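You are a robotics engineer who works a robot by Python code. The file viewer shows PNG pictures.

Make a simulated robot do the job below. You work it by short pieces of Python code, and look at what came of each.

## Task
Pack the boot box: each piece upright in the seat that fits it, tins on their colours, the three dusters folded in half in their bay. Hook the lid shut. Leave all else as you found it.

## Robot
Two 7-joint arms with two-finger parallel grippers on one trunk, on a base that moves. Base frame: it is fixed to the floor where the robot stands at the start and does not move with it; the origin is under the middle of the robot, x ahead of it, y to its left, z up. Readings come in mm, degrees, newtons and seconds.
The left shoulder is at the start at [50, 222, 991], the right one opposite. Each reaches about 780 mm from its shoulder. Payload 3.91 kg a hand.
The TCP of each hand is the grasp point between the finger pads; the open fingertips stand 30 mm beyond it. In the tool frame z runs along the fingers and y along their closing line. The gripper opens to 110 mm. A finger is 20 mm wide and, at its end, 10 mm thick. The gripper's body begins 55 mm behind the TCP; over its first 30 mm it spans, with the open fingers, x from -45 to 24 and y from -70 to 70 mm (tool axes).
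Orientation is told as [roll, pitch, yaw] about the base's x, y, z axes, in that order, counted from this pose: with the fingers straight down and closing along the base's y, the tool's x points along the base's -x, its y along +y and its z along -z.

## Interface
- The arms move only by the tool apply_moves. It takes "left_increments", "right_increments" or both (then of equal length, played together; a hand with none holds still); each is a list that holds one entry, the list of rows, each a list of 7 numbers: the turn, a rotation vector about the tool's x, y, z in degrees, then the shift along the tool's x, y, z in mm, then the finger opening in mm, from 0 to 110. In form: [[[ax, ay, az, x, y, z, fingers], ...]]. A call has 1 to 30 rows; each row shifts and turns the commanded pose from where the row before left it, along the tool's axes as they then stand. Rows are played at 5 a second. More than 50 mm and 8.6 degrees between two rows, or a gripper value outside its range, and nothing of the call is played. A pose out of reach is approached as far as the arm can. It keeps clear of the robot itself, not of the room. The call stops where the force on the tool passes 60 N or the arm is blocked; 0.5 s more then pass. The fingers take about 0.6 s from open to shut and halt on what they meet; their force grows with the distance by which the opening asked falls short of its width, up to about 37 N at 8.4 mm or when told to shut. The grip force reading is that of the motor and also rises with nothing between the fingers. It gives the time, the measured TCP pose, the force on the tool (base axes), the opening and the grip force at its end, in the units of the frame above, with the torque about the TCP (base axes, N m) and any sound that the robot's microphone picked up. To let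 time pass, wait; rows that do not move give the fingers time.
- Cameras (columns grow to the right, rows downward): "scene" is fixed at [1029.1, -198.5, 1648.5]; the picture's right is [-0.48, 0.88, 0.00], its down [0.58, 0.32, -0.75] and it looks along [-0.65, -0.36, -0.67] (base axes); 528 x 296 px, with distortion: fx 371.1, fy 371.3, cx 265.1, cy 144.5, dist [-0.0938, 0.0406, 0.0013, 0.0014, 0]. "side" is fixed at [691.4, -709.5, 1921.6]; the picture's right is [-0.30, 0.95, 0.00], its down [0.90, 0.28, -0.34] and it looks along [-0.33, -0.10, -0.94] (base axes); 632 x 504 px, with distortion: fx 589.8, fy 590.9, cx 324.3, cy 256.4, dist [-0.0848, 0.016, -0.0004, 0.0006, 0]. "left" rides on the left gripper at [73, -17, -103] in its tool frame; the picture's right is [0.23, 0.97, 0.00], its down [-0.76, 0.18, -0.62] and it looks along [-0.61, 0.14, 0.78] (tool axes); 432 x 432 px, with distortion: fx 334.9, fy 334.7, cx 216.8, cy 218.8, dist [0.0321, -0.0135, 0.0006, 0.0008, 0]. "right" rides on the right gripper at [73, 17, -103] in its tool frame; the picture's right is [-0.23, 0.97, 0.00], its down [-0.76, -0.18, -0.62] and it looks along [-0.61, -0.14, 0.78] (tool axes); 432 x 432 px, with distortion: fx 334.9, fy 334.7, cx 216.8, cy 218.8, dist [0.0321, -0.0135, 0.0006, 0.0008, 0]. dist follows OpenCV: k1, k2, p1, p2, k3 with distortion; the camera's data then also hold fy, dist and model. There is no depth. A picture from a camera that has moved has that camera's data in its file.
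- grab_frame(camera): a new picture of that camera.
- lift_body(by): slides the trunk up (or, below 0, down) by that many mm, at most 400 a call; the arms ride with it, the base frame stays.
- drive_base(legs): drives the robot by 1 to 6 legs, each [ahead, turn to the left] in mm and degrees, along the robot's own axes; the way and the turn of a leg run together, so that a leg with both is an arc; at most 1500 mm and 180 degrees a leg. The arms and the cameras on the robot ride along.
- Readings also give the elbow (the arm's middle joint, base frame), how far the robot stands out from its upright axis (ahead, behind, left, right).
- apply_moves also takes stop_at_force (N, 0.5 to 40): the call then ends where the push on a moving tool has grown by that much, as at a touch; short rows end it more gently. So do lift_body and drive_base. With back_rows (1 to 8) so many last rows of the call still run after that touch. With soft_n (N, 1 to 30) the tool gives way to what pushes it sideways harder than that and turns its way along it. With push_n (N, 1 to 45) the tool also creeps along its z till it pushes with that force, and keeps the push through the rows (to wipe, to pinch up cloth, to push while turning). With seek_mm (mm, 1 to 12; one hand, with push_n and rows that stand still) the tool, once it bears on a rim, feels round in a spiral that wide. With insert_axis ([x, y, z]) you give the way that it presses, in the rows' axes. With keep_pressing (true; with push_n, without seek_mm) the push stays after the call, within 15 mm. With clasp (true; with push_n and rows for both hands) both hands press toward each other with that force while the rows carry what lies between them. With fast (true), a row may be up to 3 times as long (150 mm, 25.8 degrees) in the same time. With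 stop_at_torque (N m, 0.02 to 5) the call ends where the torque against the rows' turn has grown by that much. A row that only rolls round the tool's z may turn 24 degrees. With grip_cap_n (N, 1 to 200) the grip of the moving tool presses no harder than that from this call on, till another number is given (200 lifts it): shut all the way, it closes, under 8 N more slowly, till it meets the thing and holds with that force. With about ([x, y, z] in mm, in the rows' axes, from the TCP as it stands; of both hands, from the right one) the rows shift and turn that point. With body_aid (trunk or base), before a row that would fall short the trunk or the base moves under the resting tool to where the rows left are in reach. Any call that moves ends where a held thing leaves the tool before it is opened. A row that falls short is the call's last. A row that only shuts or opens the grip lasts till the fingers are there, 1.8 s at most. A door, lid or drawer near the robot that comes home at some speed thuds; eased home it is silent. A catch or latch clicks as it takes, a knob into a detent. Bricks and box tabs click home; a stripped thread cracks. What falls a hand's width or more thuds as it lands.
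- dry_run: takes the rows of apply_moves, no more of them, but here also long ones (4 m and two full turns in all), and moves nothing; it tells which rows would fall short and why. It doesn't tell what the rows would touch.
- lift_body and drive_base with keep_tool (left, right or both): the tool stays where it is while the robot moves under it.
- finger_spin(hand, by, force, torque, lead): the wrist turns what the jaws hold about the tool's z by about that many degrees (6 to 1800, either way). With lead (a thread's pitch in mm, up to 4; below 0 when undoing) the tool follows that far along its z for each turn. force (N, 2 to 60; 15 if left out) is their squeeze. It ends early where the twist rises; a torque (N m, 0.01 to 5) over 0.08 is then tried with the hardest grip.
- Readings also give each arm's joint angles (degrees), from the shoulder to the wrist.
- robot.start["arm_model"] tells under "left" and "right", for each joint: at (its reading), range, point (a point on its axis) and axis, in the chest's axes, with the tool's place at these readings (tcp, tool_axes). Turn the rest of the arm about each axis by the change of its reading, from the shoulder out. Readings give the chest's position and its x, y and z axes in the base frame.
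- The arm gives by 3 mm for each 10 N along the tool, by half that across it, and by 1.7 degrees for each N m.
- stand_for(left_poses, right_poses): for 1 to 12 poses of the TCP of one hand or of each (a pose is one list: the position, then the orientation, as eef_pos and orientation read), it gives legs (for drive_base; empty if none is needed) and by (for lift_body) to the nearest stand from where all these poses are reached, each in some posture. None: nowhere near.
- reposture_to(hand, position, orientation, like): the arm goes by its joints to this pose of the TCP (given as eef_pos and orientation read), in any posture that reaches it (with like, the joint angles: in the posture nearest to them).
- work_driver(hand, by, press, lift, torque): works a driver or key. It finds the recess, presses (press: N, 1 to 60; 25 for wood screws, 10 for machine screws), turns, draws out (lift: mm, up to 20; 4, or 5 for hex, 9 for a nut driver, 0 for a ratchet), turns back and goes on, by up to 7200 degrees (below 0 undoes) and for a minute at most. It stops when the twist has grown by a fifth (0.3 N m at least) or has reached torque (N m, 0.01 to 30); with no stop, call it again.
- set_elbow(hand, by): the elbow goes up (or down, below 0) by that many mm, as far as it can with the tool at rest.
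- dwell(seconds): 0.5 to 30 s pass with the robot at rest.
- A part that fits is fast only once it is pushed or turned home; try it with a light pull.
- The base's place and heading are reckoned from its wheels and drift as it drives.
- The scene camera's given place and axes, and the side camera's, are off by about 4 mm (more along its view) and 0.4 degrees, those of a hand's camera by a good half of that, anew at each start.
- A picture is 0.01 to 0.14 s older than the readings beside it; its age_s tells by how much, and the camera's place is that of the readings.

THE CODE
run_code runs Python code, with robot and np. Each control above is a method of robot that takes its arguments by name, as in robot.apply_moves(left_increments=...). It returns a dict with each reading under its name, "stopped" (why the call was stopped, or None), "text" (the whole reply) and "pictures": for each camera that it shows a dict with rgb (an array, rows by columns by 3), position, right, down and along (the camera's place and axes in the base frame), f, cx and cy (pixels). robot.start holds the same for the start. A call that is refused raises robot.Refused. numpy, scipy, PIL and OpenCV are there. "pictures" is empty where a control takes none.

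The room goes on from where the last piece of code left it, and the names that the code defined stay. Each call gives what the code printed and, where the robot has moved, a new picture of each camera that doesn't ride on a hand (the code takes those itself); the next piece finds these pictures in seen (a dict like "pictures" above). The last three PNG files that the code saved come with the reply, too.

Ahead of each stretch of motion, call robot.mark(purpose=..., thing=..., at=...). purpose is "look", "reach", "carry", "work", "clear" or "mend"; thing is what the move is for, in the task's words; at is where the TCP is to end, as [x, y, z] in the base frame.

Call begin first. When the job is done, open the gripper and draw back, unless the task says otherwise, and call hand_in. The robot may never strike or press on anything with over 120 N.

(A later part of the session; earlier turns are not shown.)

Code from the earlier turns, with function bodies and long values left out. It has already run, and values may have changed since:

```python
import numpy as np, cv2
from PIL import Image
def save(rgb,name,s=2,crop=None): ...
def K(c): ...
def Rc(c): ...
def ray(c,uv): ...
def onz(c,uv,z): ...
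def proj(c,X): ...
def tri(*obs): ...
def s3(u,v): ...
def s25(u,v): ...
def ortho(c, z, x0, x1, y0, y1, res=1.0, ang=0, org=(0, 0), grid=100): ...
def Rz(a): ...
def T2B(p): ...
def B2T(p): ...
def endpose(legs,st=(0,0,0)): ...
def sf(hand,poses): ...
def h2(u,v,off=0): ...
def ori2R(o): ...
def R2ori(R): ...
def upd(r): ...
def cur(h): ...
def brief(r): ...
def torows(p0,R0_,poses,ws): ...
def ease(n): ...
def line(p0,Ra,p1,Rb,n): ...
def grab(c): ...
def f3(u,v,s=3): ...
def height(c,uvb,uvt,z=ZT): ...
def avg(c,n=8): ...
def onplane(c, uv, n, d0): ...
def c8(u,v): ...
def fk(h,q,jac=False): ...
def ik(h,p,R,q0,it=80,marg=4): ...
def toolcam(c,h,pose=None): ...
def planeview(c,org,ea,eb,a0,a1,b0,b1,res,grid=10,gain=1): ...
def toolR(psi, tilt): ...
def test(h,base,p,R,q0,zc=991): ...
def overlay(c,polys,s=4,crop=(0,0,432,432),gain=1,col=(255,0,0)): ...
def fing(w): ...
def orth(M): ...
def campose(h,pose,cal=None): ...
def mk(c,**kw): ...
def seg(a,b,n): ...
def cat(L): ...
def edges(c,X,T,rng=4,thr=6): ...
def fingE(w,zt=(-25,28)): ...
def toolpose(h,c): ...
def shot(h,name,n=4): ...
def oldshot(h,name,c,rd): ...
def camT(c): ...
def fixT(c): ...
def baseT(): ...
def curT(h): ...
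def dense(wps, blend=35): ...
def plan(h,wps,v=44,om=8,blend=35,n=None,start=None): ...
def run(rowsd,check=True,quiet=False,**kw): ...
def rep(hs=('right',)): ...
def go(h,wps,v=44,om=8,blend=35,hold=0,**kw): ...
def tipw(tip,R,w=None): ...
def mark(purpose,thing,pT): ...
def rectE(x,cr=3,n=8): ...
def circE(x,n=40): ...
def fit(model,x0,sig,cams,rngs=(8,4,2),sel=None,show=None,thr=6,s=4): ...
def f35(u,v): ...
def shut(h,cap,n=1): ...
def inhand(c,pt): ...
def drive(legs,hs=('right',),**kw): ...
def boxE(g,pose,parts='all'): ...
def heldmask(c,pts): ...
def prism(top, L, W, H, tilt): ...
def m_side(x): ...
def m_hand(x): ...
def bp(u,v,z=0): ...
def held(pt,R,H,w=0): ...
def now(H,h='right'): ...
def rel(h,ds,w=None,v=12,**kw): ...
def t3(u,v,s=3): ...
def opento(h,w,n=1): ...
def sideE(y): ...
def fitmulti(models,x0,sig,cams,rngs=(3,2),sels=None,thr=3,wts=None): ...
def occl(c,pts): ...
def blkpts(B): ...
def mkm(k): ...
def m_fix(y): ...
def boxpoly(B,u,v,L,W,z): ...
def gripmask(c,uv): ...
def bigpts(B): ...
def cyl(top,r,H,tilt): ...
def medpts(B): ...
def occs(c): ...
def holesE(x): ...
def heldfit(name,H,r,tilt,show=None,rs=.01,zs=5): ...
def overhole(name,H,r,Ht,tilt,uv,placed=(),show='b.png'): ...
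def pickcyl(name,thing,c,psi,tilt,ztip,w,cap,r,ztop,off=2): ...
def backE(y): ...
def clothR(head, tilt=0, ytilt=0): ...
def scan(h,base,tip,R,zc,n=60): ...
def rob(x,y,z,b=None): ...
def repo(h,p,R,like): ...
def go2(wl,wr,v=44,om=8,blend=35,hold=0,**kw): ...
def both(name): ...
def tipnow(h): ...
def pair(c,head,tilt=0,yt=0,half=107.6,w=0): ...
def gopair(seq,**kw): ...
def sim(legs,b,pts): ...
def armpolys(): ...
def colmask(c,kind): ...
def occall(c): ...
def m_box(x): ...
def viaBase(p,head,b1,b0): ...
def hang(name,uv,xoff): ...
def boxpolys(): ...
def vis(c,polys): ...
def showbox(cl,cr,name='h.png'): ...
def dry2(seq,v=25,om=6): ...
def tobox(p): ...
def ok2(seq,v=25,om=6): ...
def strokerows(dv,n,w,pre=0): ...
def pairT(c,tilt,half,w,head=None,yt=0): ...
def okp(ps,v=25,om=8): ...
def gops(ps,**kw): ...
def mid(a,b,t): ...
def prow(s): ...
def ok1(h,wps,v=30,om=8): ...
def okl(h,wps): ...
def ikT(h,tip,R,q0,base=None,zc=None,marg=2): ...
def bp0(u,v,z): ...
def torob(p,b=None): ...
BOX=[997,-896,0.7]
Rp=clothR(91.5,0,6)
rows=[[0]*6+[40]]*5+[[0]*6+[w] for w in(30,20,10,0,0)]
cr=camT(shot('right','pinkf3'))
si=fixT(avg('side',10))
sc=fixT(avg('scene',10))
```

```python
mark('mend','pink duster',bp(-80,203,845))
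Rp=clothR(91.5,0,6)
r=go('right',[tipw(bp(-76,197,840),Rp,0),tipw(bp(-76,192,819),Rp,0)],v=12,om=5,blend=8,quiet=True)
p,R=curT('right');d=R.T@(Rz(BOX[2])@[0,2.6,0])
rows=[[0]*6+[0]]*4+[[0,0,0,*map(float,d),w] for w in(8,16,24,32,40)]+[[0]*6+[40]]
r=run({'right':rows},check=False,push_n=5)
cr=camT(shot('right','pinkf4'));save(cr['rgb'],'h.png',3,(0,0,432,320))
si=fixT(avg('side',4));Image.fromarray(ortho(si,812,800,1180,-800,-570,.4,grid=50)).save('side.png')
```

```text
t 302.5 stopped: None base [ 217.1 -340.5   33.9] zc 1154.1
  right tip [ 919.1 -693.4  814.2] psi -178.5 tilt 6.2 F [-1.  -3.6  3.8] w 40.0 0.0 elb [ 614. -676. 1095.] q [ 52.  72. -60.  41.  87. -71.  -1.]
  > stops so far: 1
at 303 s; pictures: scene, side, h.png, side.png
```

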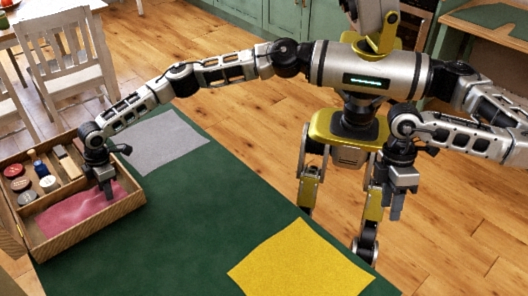

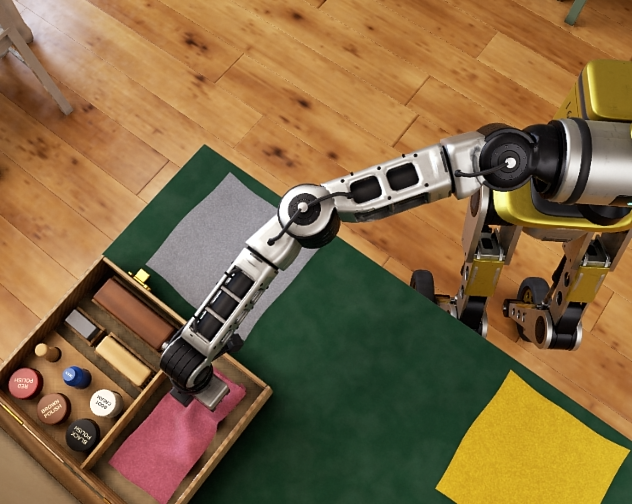

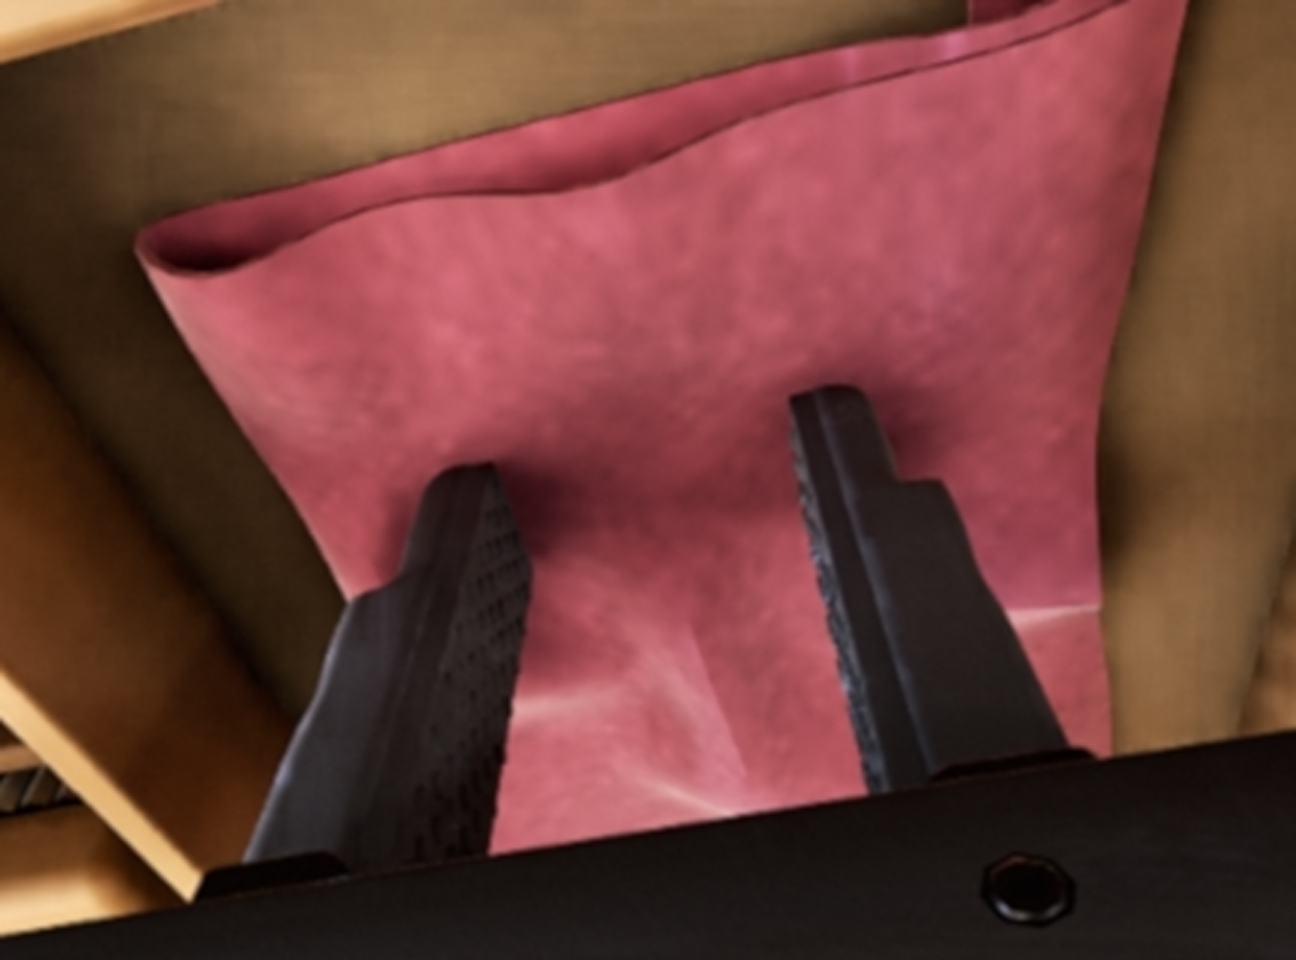

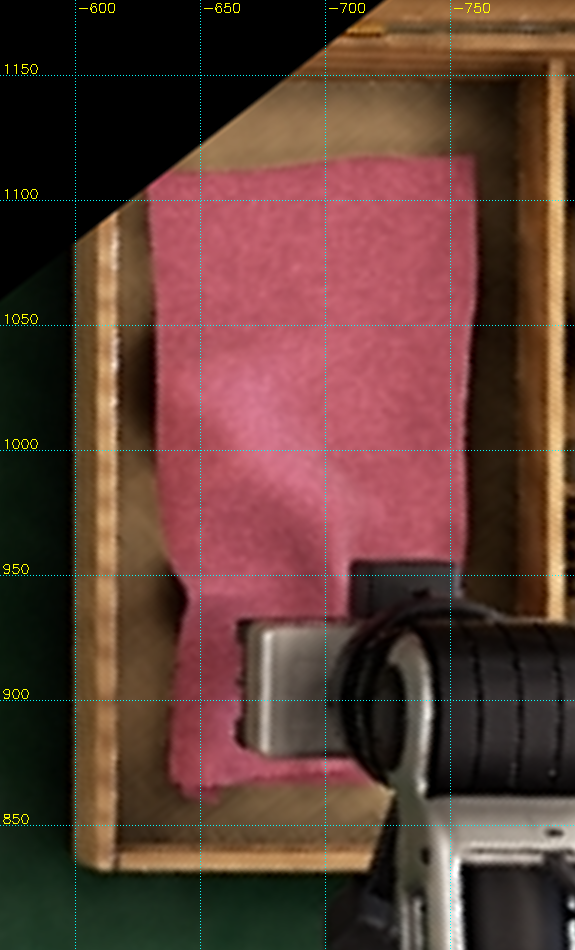

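```python
p,R=curT('right');d=R.T@(Rz(BOX[2])@[-3,0,0])
r=run({'right':[[0,0,0,*map(float,d),40]]*4},check=False,push_n=4,quiet=True)
mark('clear','pink duster',bp(-110,205,935))
r=go('right',[tipw(bp(-90,203,860),Rp,40),tipw(bp(-108,215,915),Rp,40)],v=25,om=5,blend=15)
cr=camT(shot('right','pinkf5'));save(cr['rgb'],'h.png',3,(0,0,432,320))
si=fixT(avg('side',4));Image.fromarray(ortho(si,812,800,1180,-800,-570,.4,grid=50)).save('side.png')
```

```text
t 306.2 stopped: None base [ 217.7 -340.6   33.9] zc 1154.1
  right tip [ 886.2 -682.9  910.6] psi -178.8 tilt 5.4 F [-0.5 -2.3 -1.4] w 40.3 0.1 elb [ 580. -721. 1141.] q [ 54.  86. -55.  64.  87. -83.  11.]
  > stops so far: 1
at 306 s; pictures: scene, side, h.png, side.png
```

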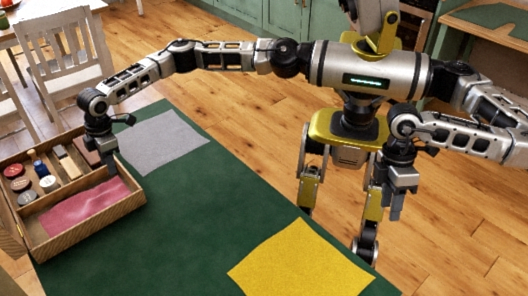

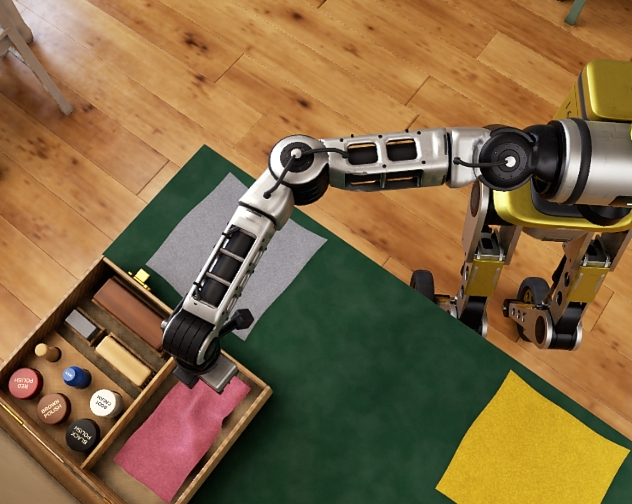

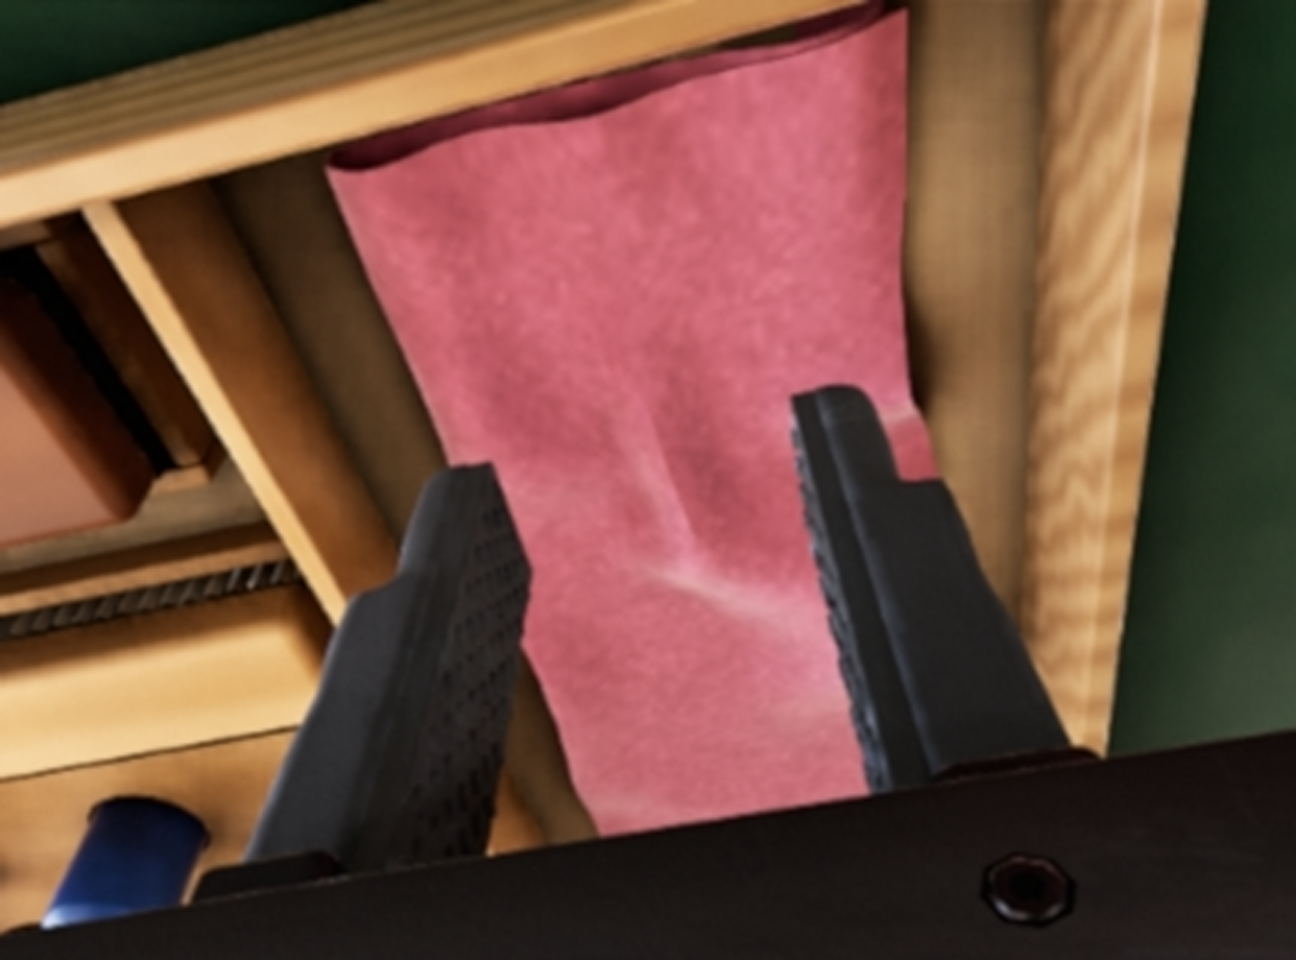

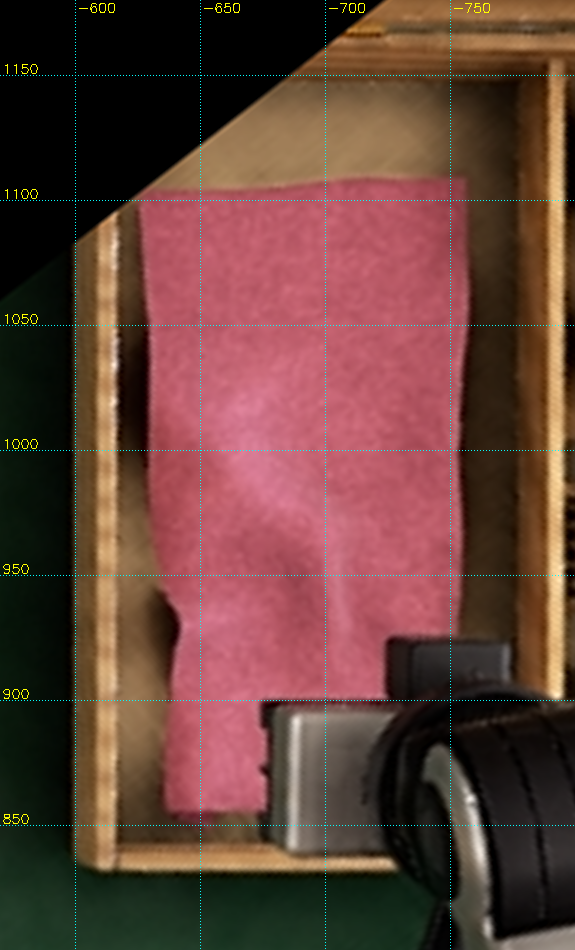

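```python
HALF=106.5
cY=np.array([661.5,-130,0]);hY=91.5
pl,pr=pair(cY+[0,0,885],hY,0,0,HALF,40)
wl=[pl];wr=[tipw([830,-400,930],clothR(91.5,0,3),40),pr]
print(ok1('left',wl+[pair(cY+[0,0,798],hY,0,0,HALF,40)[0]],v=45),ok1('right',wr+[pair(cY+[0,0,798],hY,0,0,HALF,40)[1]],v=45))
mark('reach','yellow duster',cY+[HALF,0,832])
r=go2(wl,wr,v=45,om=8,blend=80)
cl,cr=both('yel1')
Image.fromarray(np.hstack([ortho(c,801,470,850,-300,80,.6,grid=50) for c in(cl,cr)])).save('a.png')
```

```text
9 every row is in reach 19 every row is in reach
t 309.8 stopped: None base [ 217.7 -340.6   33.9] zc 1154.1
  left tip [ 554.7 -132.9  884.7] psi -178.5 tilt 0.1 F [-0.3 -0.7  0.4] w 40.0 0.0 elb [ 349.   70. 1098.] q [ 79.  12. -86.  96.  79. -92.  50.]
  right tip [ 765.9 -127.8  885.2] psi -178.2 tilt 0.1 F [ 0.7 -1.  -1.9] w 40.3 0.1 elb [ 651. -392. 1076.] q [ 73.  16. -64.  57.  65. -97.  68.]
  > stops so far: 1
at 310 s; pictures: scene, side, h.png, a.png
```

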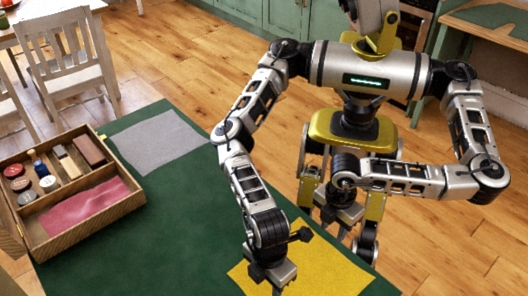

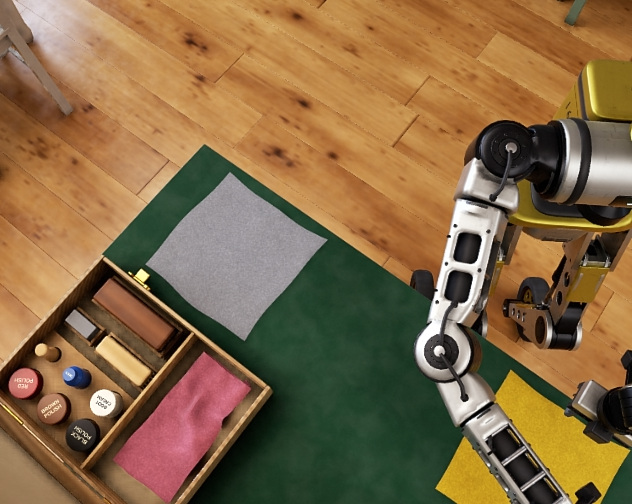

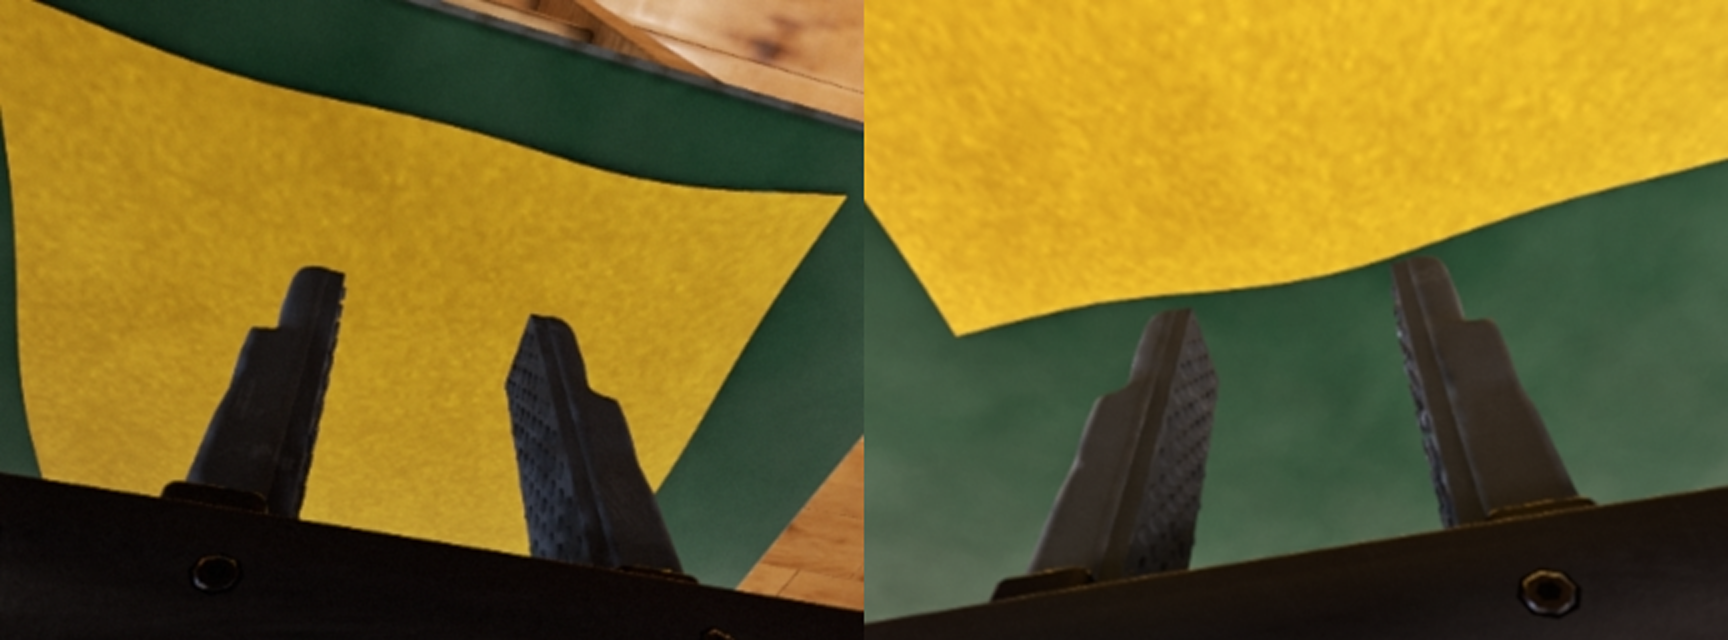

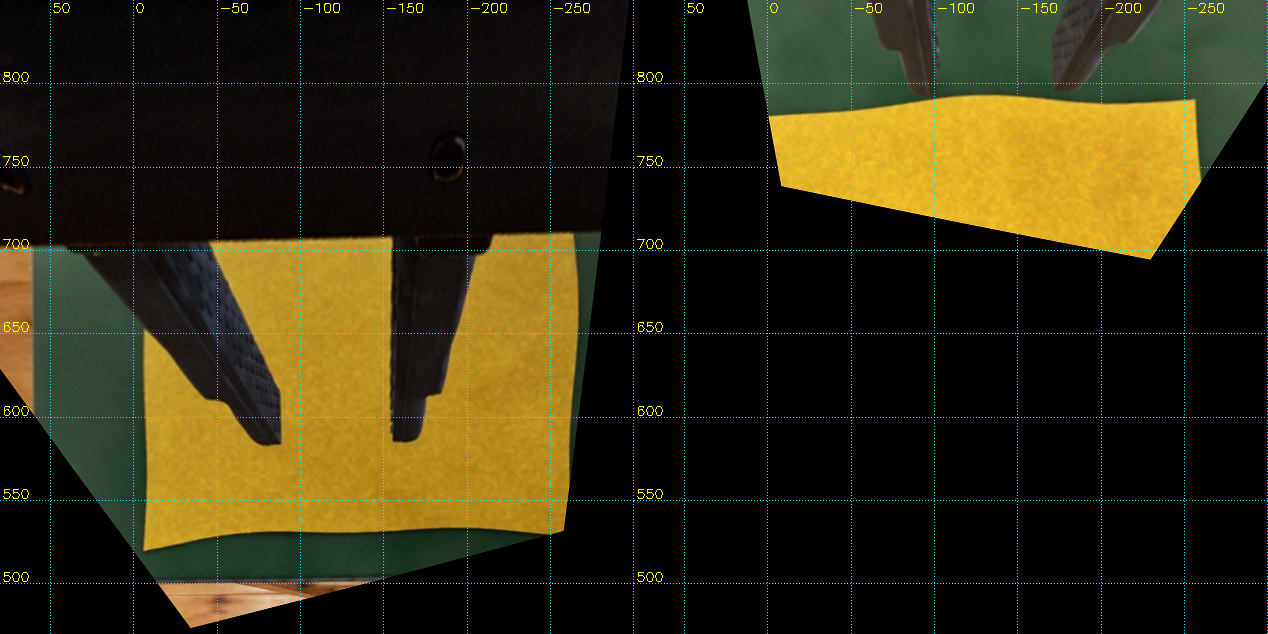

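```python
cY=np.array([662,-130.7,0]);hY=91.7
r=gopair([(cY+[0,0,805.5],hY,0,0,HALF,40)],v=25,om=6,quiet=True)
mark('work','yellow duster',cY+[HALF,0,832])
rows=[[0]*6+[40]]*6+[[0]*6+[w] for w in(30,20,10,0,0)]
r=run({'left':rows,'right':rows},check=False,push_n=6,grip_cap_n=200)
cl,cr=both('yel2')
```

```text
t 319.7 stopped: None base [ 216.6 -341.1   33.9] zc 1154.1
  left tip [ 556.  -134.1  801.7] psi -178.2 tilt 0.2 F [-0.2  2.1  6.5] w 2.6 10.8 elb [ 346.   60. 1059.] q [ 71.  11. -93.  90.  72. -84.  48.]
  right tip [ 768.2 -126.8  802.4] psi -178.3 tilt 0.1 F [-1.7 -1.1  6.1] w 2.6 17.5 elb [ 635. -382. 1043.] q [ 66.  12. -66.  48.  61. -88.  64.]
  > stops so far: 1
at 320 s; pictures: scene, side, h.png
```

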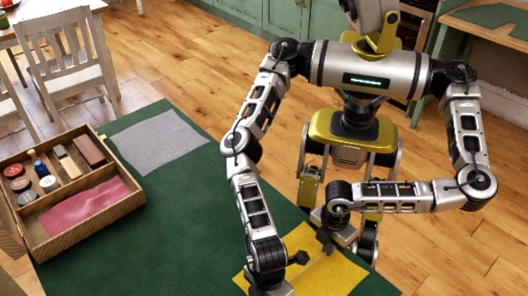

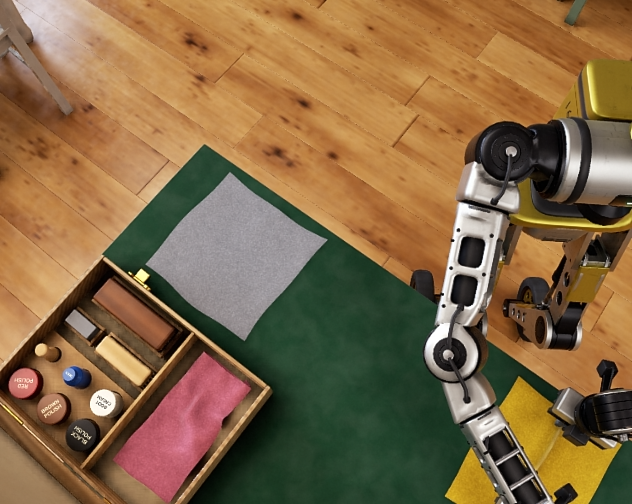

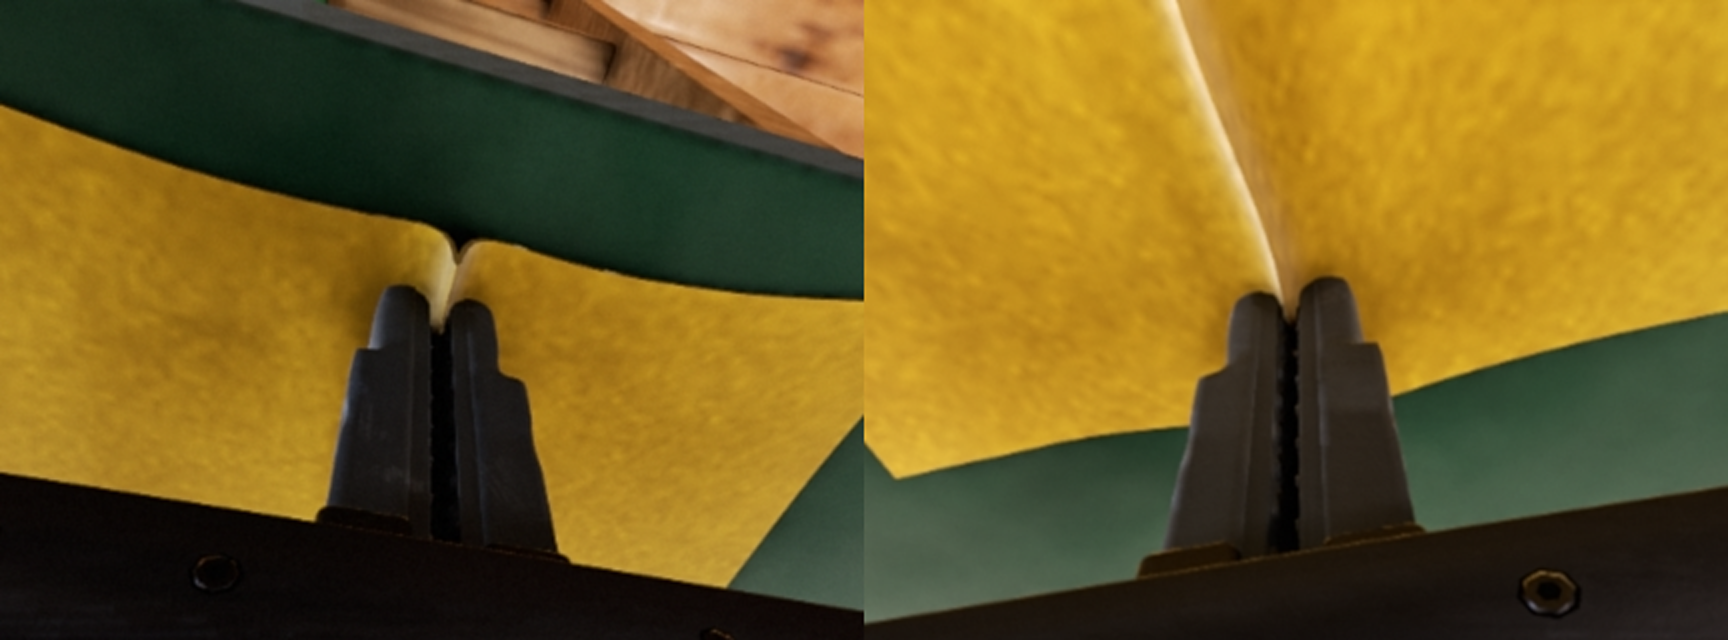

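```python
HALF=106.2
b=baseT();cc=rob(440,-20,1005)
seq=[(cY+[0,0,925],hY,0,0,HALF),(cY*.8+cc*[.2,.2,0]+[0,0,975],hY-8,2,0,HALF),(cc,b[2]+14,15,0,HALF)]
print(ok2(seq))
mark('carry','yellow duster',cc+[0,0,29])
r=gopair(seq,v=24,om=5,blend=25)
cl,cr=both('yel3')
```

```text
every row is in reach
t 324.0 stopped: None base [ 217.7 -340.7   33.9] zc 1154.1
  left tip [ 514.5  -41.  1002.6] psi 137.7 tilt 15.2 F [1.4 0.4 0.6] w 2.6 10.9 elb [ 283.  129. 1182.] q [ 95.  30. -84. 115.  83. -98.   8.]
  right tip [ 672.3 -183.5 1000.6] psi 137.9 tilt 14.9 F [ 0.6 -0.8 -1.7] w 2.6 16.6 elb [ 678. -490. 1105.] q [  77.   36.  -62.  109.   73. -103.  142.]
  > stops so far: 1
at 325 s; pictures: scene, side, h.png
```

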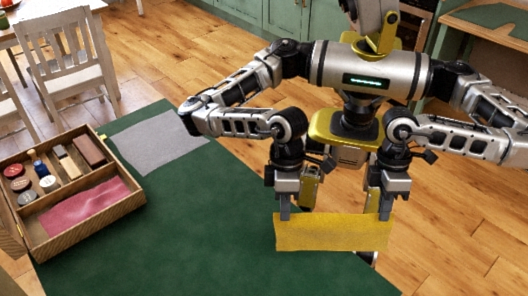

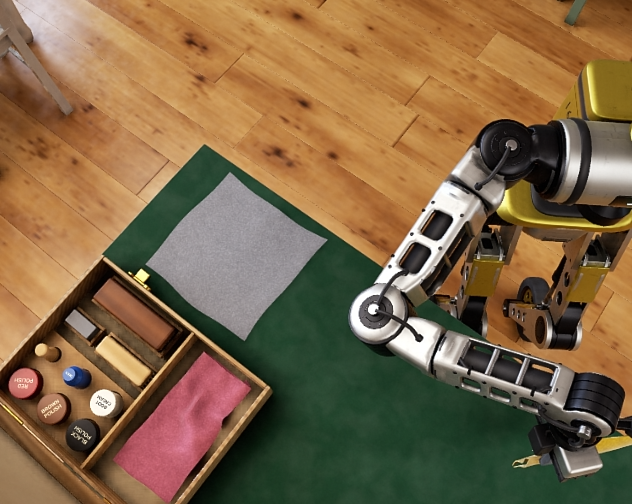

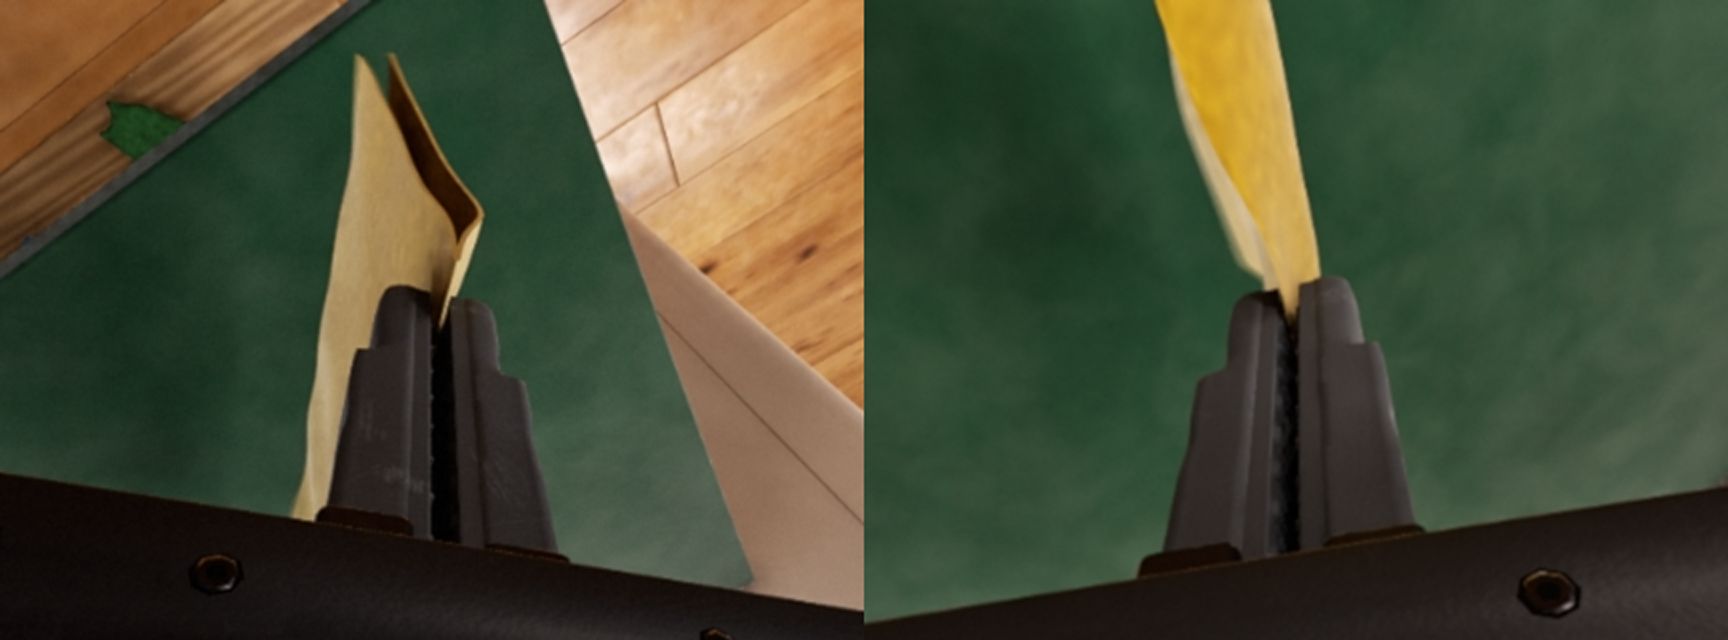

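```python
legs=[[0,-124.5],[830,0],[330,90],[200,0]];e_=endpose(legs,baseT());print(np.round(e_))
P,_=sim(legs,baseT(),[(0,0)]);print(np.linalg.norm(P[:,0]-[520,-1046],axis=1).min())
mark('carry','yellow duster',rob(440,-126,1030,e_))
r=drive(legs,('left','right'))
cl,cr=both('yel4')
```

```text
[  617. -1385.    -1.]
310.4877171120145
t 339.6 stopped: None base [  644.8 -1372.      0.6] zc 1154.0
  left tip [ 1057.4 -1284.3  1002.3] psi 104.4 tilt 15.1 F [ 1.1 -0.4  1.3] w 2.6 11.4 elb [  957. -1015.  1181.] q [ 95.  30. -84. 115.  83. -98.   8.]
  right tip [ 1110.3 -1490.1  1000.2] psi 104.7 tilt 14.9 F [-0.4 -0.4 -2.4] w 2.6 16.8 elb [  946. -1750.  1104.] q [  76.   36.  -62.  109.   73. -103.  142.]
  > stops so far: 1
  > cut short: leg 3
at 340 s; pictures: scene, side, h.png
```

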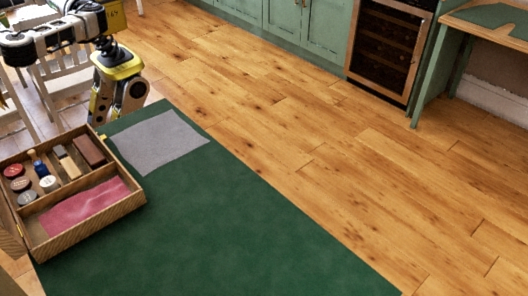

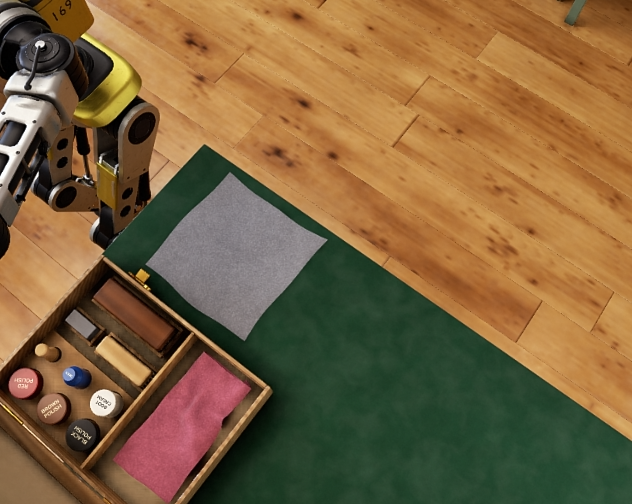

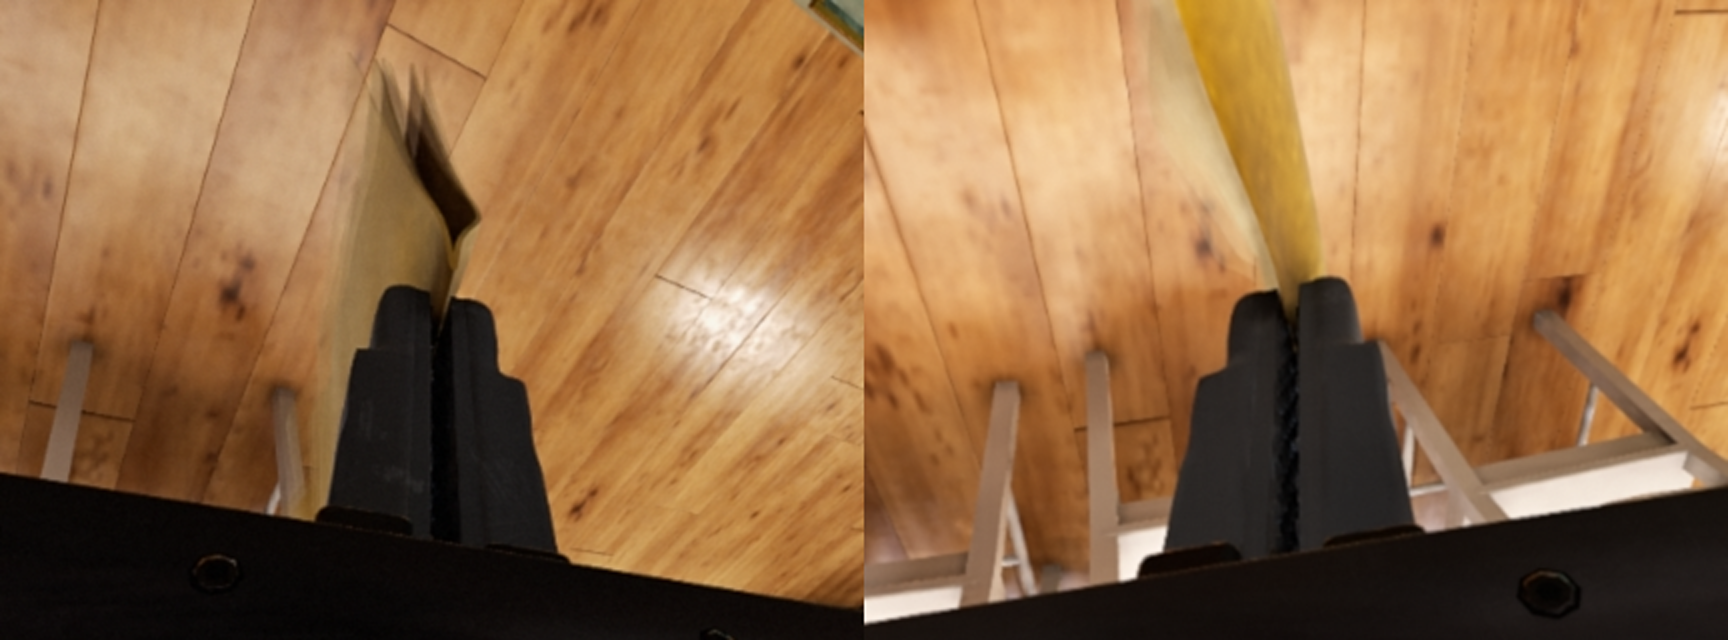

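```python
legs=[[58,73]];e_=endpose(legs,baseT());print(np.round(e_))
mark('carry','yellow duster',rob(440,-126,1030,e_))
r=drive(legs,('left','right'))
cl,cr=both('yel5');showbox(cl,cr)
```

```text
[  688. -1339.    74.]
t 344.1 stopped: None base [  687.8 -1339.6    74.4] zc 1154.1
  left tip [ 719.1 -918.8 1002.3] psi 178.1 tilt 15.1 F [0.8 2.2 1.7] w 2.6 10.5 elb [ 433. -940. 1181.] q [ 95.  30. -84. 115.  83. -98.   7.]
  right tip [ 931.6 -925.4 1000.1] psi 178.4 tilt 14.9 F [-3.1 -1.  -2.2] w 2.6 17.6 elb [ 1134. -1155.  1104.] q [  76.   36.  -62.  109.   73. -103.  142.]
  > stops so far: 1
at 345 s; pictures: scene, side, h.png
```

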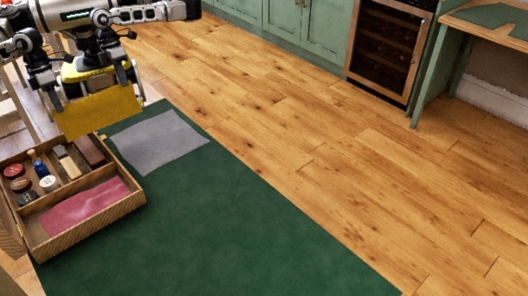

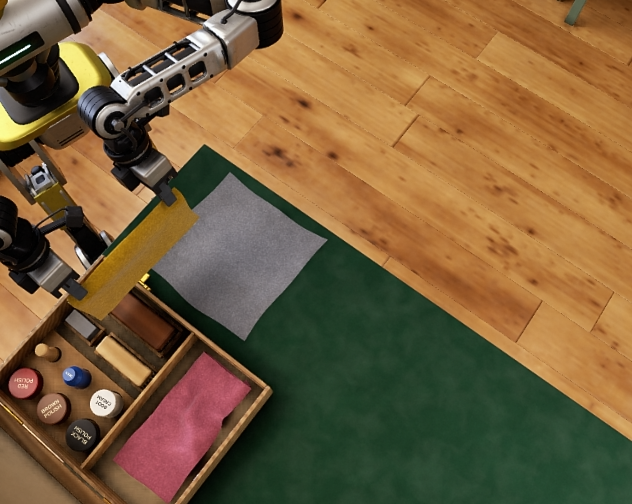

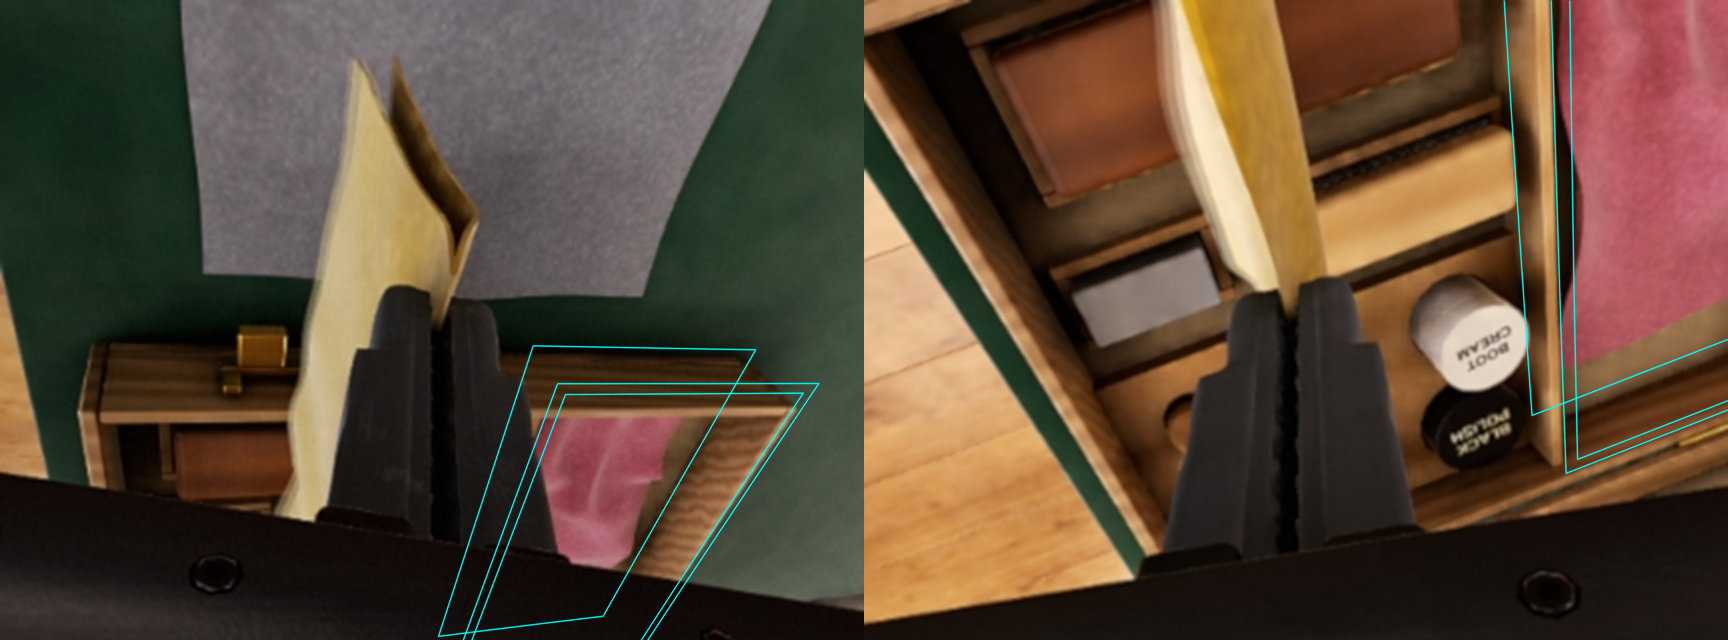

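```python
A=onz(cl,(39,205.5),858);B_=onz(cl,(397.5,203.5),858);print(A,B_,np.linalg.norm(A-B_),np.degrees(np.arctan2(*(B_-A)[[1,0]]))-90)
print('cream',onz(cr,((1482-864)/2,346/2),862),'black',onz(cr,((1478-864)/2,428/2),842))
yaw=np.degrees(np.arctan2(*(B_-A)[[1,0]]))-90
o=(A+B_)/2-Rz(yaw)@[-160.15,87.7,0];print(o)
BOX=[o[0],o[1],yaw]
for c in(cl,cr):
    gripmask(c,np.zeros((1,2)));hsv=cv2.cvtColor(c['rgb'],cv2.COLOR_RGB2HSV)
    m=np.zeros((432,432),'u1')
    cv2.fillPoly(m,[np.array([(170,20),(205,20),(250,110),(230,170),(160,265),(135,260)]) if c is cl else np.array([(140,0),(212,0),(235,145),(200,150),(170,130),(142,40)])],1)
    c['mask']=c['mask']|m
    occall(c)
x=fit(m_box,[*BOX,0],[8,8,1.5,.5],[cl,cr],show='a.png')
save(cl['rgb'],'b.png',8,(95,150,175,215))
```

```text
[  854.3 -1020.1   858. ] [ 852.7 -603.6  858. ] 416.5016233614063 0.2220208377720212
cream [1048.8 -823.8  862. ] black [1115.3 -822.4  842. ]
[1014.  -898.9  858. ]
fit [1011.42, -897.19, 0.87, -2.3] med px 0.34 n 213
at 345 s; pictures: a.png, b.png
```

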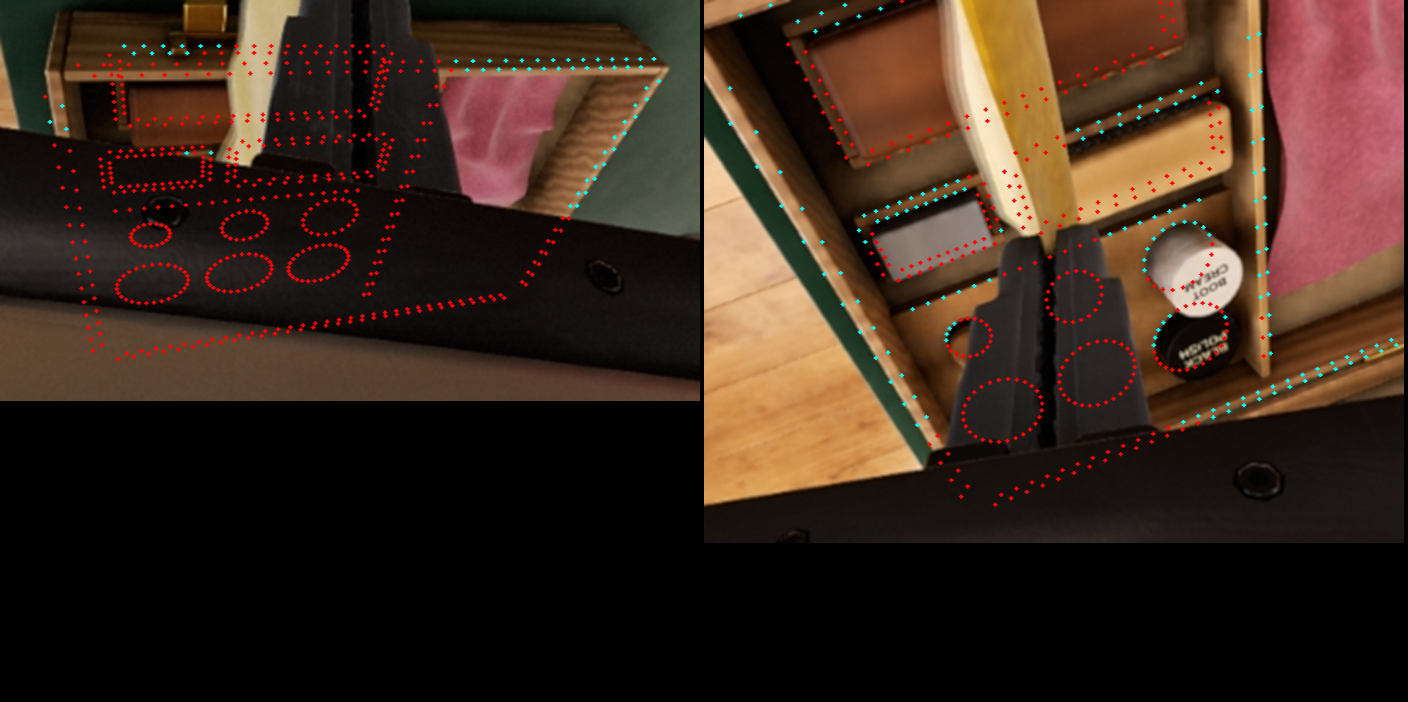

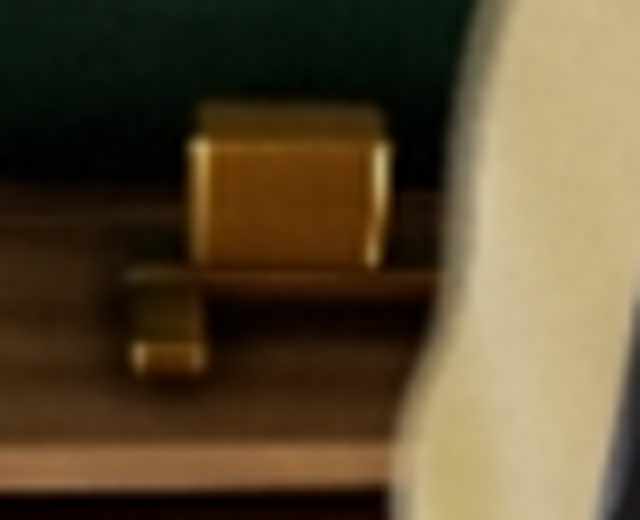

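```python
BOX=[1011.4,-897.2,0.87];hd=90+BOX[2]
mark('carry','yellow duster',bp(106,240,1020))
r=drive([[19,0]],('left',))
print(tobox([*baseT()[:2],0]))
for t,v_,yt in [(55,280,0),(60,285,0),(65,290,0),(60,285,6),(60,292,8),(65,300,8),(68,305,8)]:
    print(t,v_,yt,ok2([(bp(-60,120,1010),hd,32,0,HALF),(bp(0,v_-35,1000),hd,t-8,yt,HALF),(bp(0,v_,980),hd,t,yt,HALF),(bp(0,v_,935),hd,t,yt,HALF)],45,8))
```

```text
t 346.0 stopped: None base [  692.8 -1320.8    74.5] zc 1154.0
  left tip [ 724.  -900.  1002.1] psi 178.1 tilt 15.1 F [2.1 1.7 1.8] w 2.6 11.1 elb [ 437. -921. 1181.] q [ 95.  30. -84. 115.  83. -98.   7.]
  > stops so far: 1
[-325.  -418.7    0. ]
55 280 0 left hand would fall short: row 10 (row 10: joint 2 at its end (1 is at the shoulder); short by 9.0 mm and 0.0
60 285 0 left hand would fall short: row 11 (row 11: joint 2 at its end (1 is at the shoulder); short by 4.0 mm and 0.0
65 290 0 left hand would fall short: row 11 (row 11: joint 2 at its end (1 is at the shoulder); short by 6.0 mm and 0.0
60 285 6 every row is in reach
60 292 8 every row is in reach
65 300 8 every row is in reach
68 305 8 every row is in reach
at 347 s; pictures: scene, side
```

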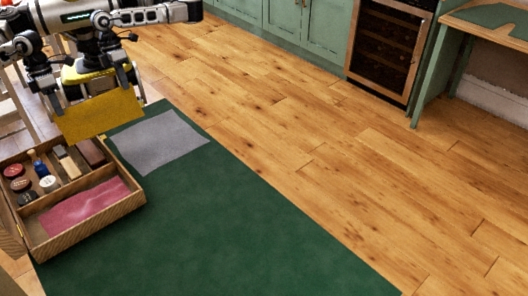

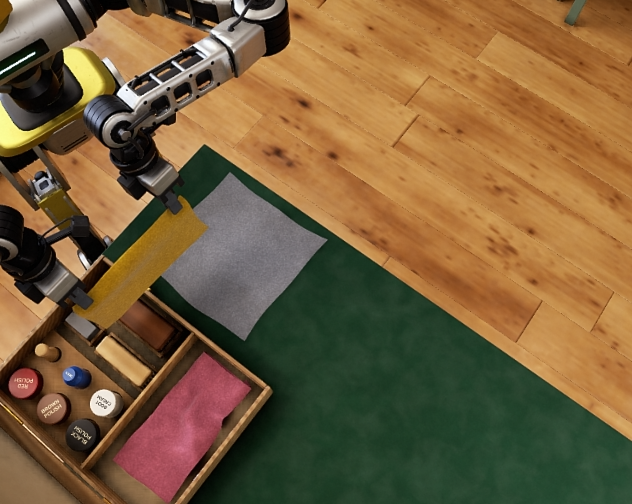

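```python
def pair2(c,head,tilt,ytl,ytr,half=None,w=0):
    half=HALF if half is None else half
    f=Rz(head)[:,1];c=np.array(c,float)
    return tipw(c+half*f,clothR(head,tilt,ytl),w),tipw(c-half*f,clothR(head,tilt,ytr),w)
for t,v_,yl,yr in [(70,310,8,0),(72,315,10,0),(72,315,10,5),(75,320,12,6),(78,325,12,8),(75,325,14,10)]:
    print(t,v_,yl,yr,okp([pair2(bp(-60,120,1010),hd,32,0,0),pair2(bp(0,v_-45,1000),hd,t-10,yl,yr),pair2(bp(0,v_,985),hd,t,yl,yr),pair2(bp(0,v_-3,930),hd,t,yl,yr)],45,8))
```

```text
70 310 8 0 13 right hand would fall short: row 12 (row 12: the arm is stretched; short by 6.0 mm and 0.0 degrees; the last pose is in reach with the trunk moved by 
72 315 10 0 13 right hand would fall short: row 11, 12 (row 11: the arm is stretched; short by 4.0 mm and 0.0 degrees; the last pose is in reach with the trunk moved
72 315 10 5 13 every row is in reach
75 320 12 6 14 right hand would fall short: row 12, 14 (row 12: the arm is stretched; short by 5.0 mm and 0.0 degrees; the last pose is in reach with the trunk moved
78 325 12 8 14 left hand would fall short: row 14 (row 14: the arm is stretched; short by 4.0 mm and 0.0 degrees; the last pose is in reach with the trunk moved by - | right hand would fall short: row 12, 14 (row 12: the arm is stretched; short by 8.0 mm and 1.0 degrees; the last pose is in reach with the trunk moved
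75 325 14 10 14 right hand would fall short: row 12, 13 (row 12: the arm is stretched; short by 5.0 mm and 0.0 degrees; the last pose is in reach with the trunk moved
at 349 s; pictures: scene, side
```

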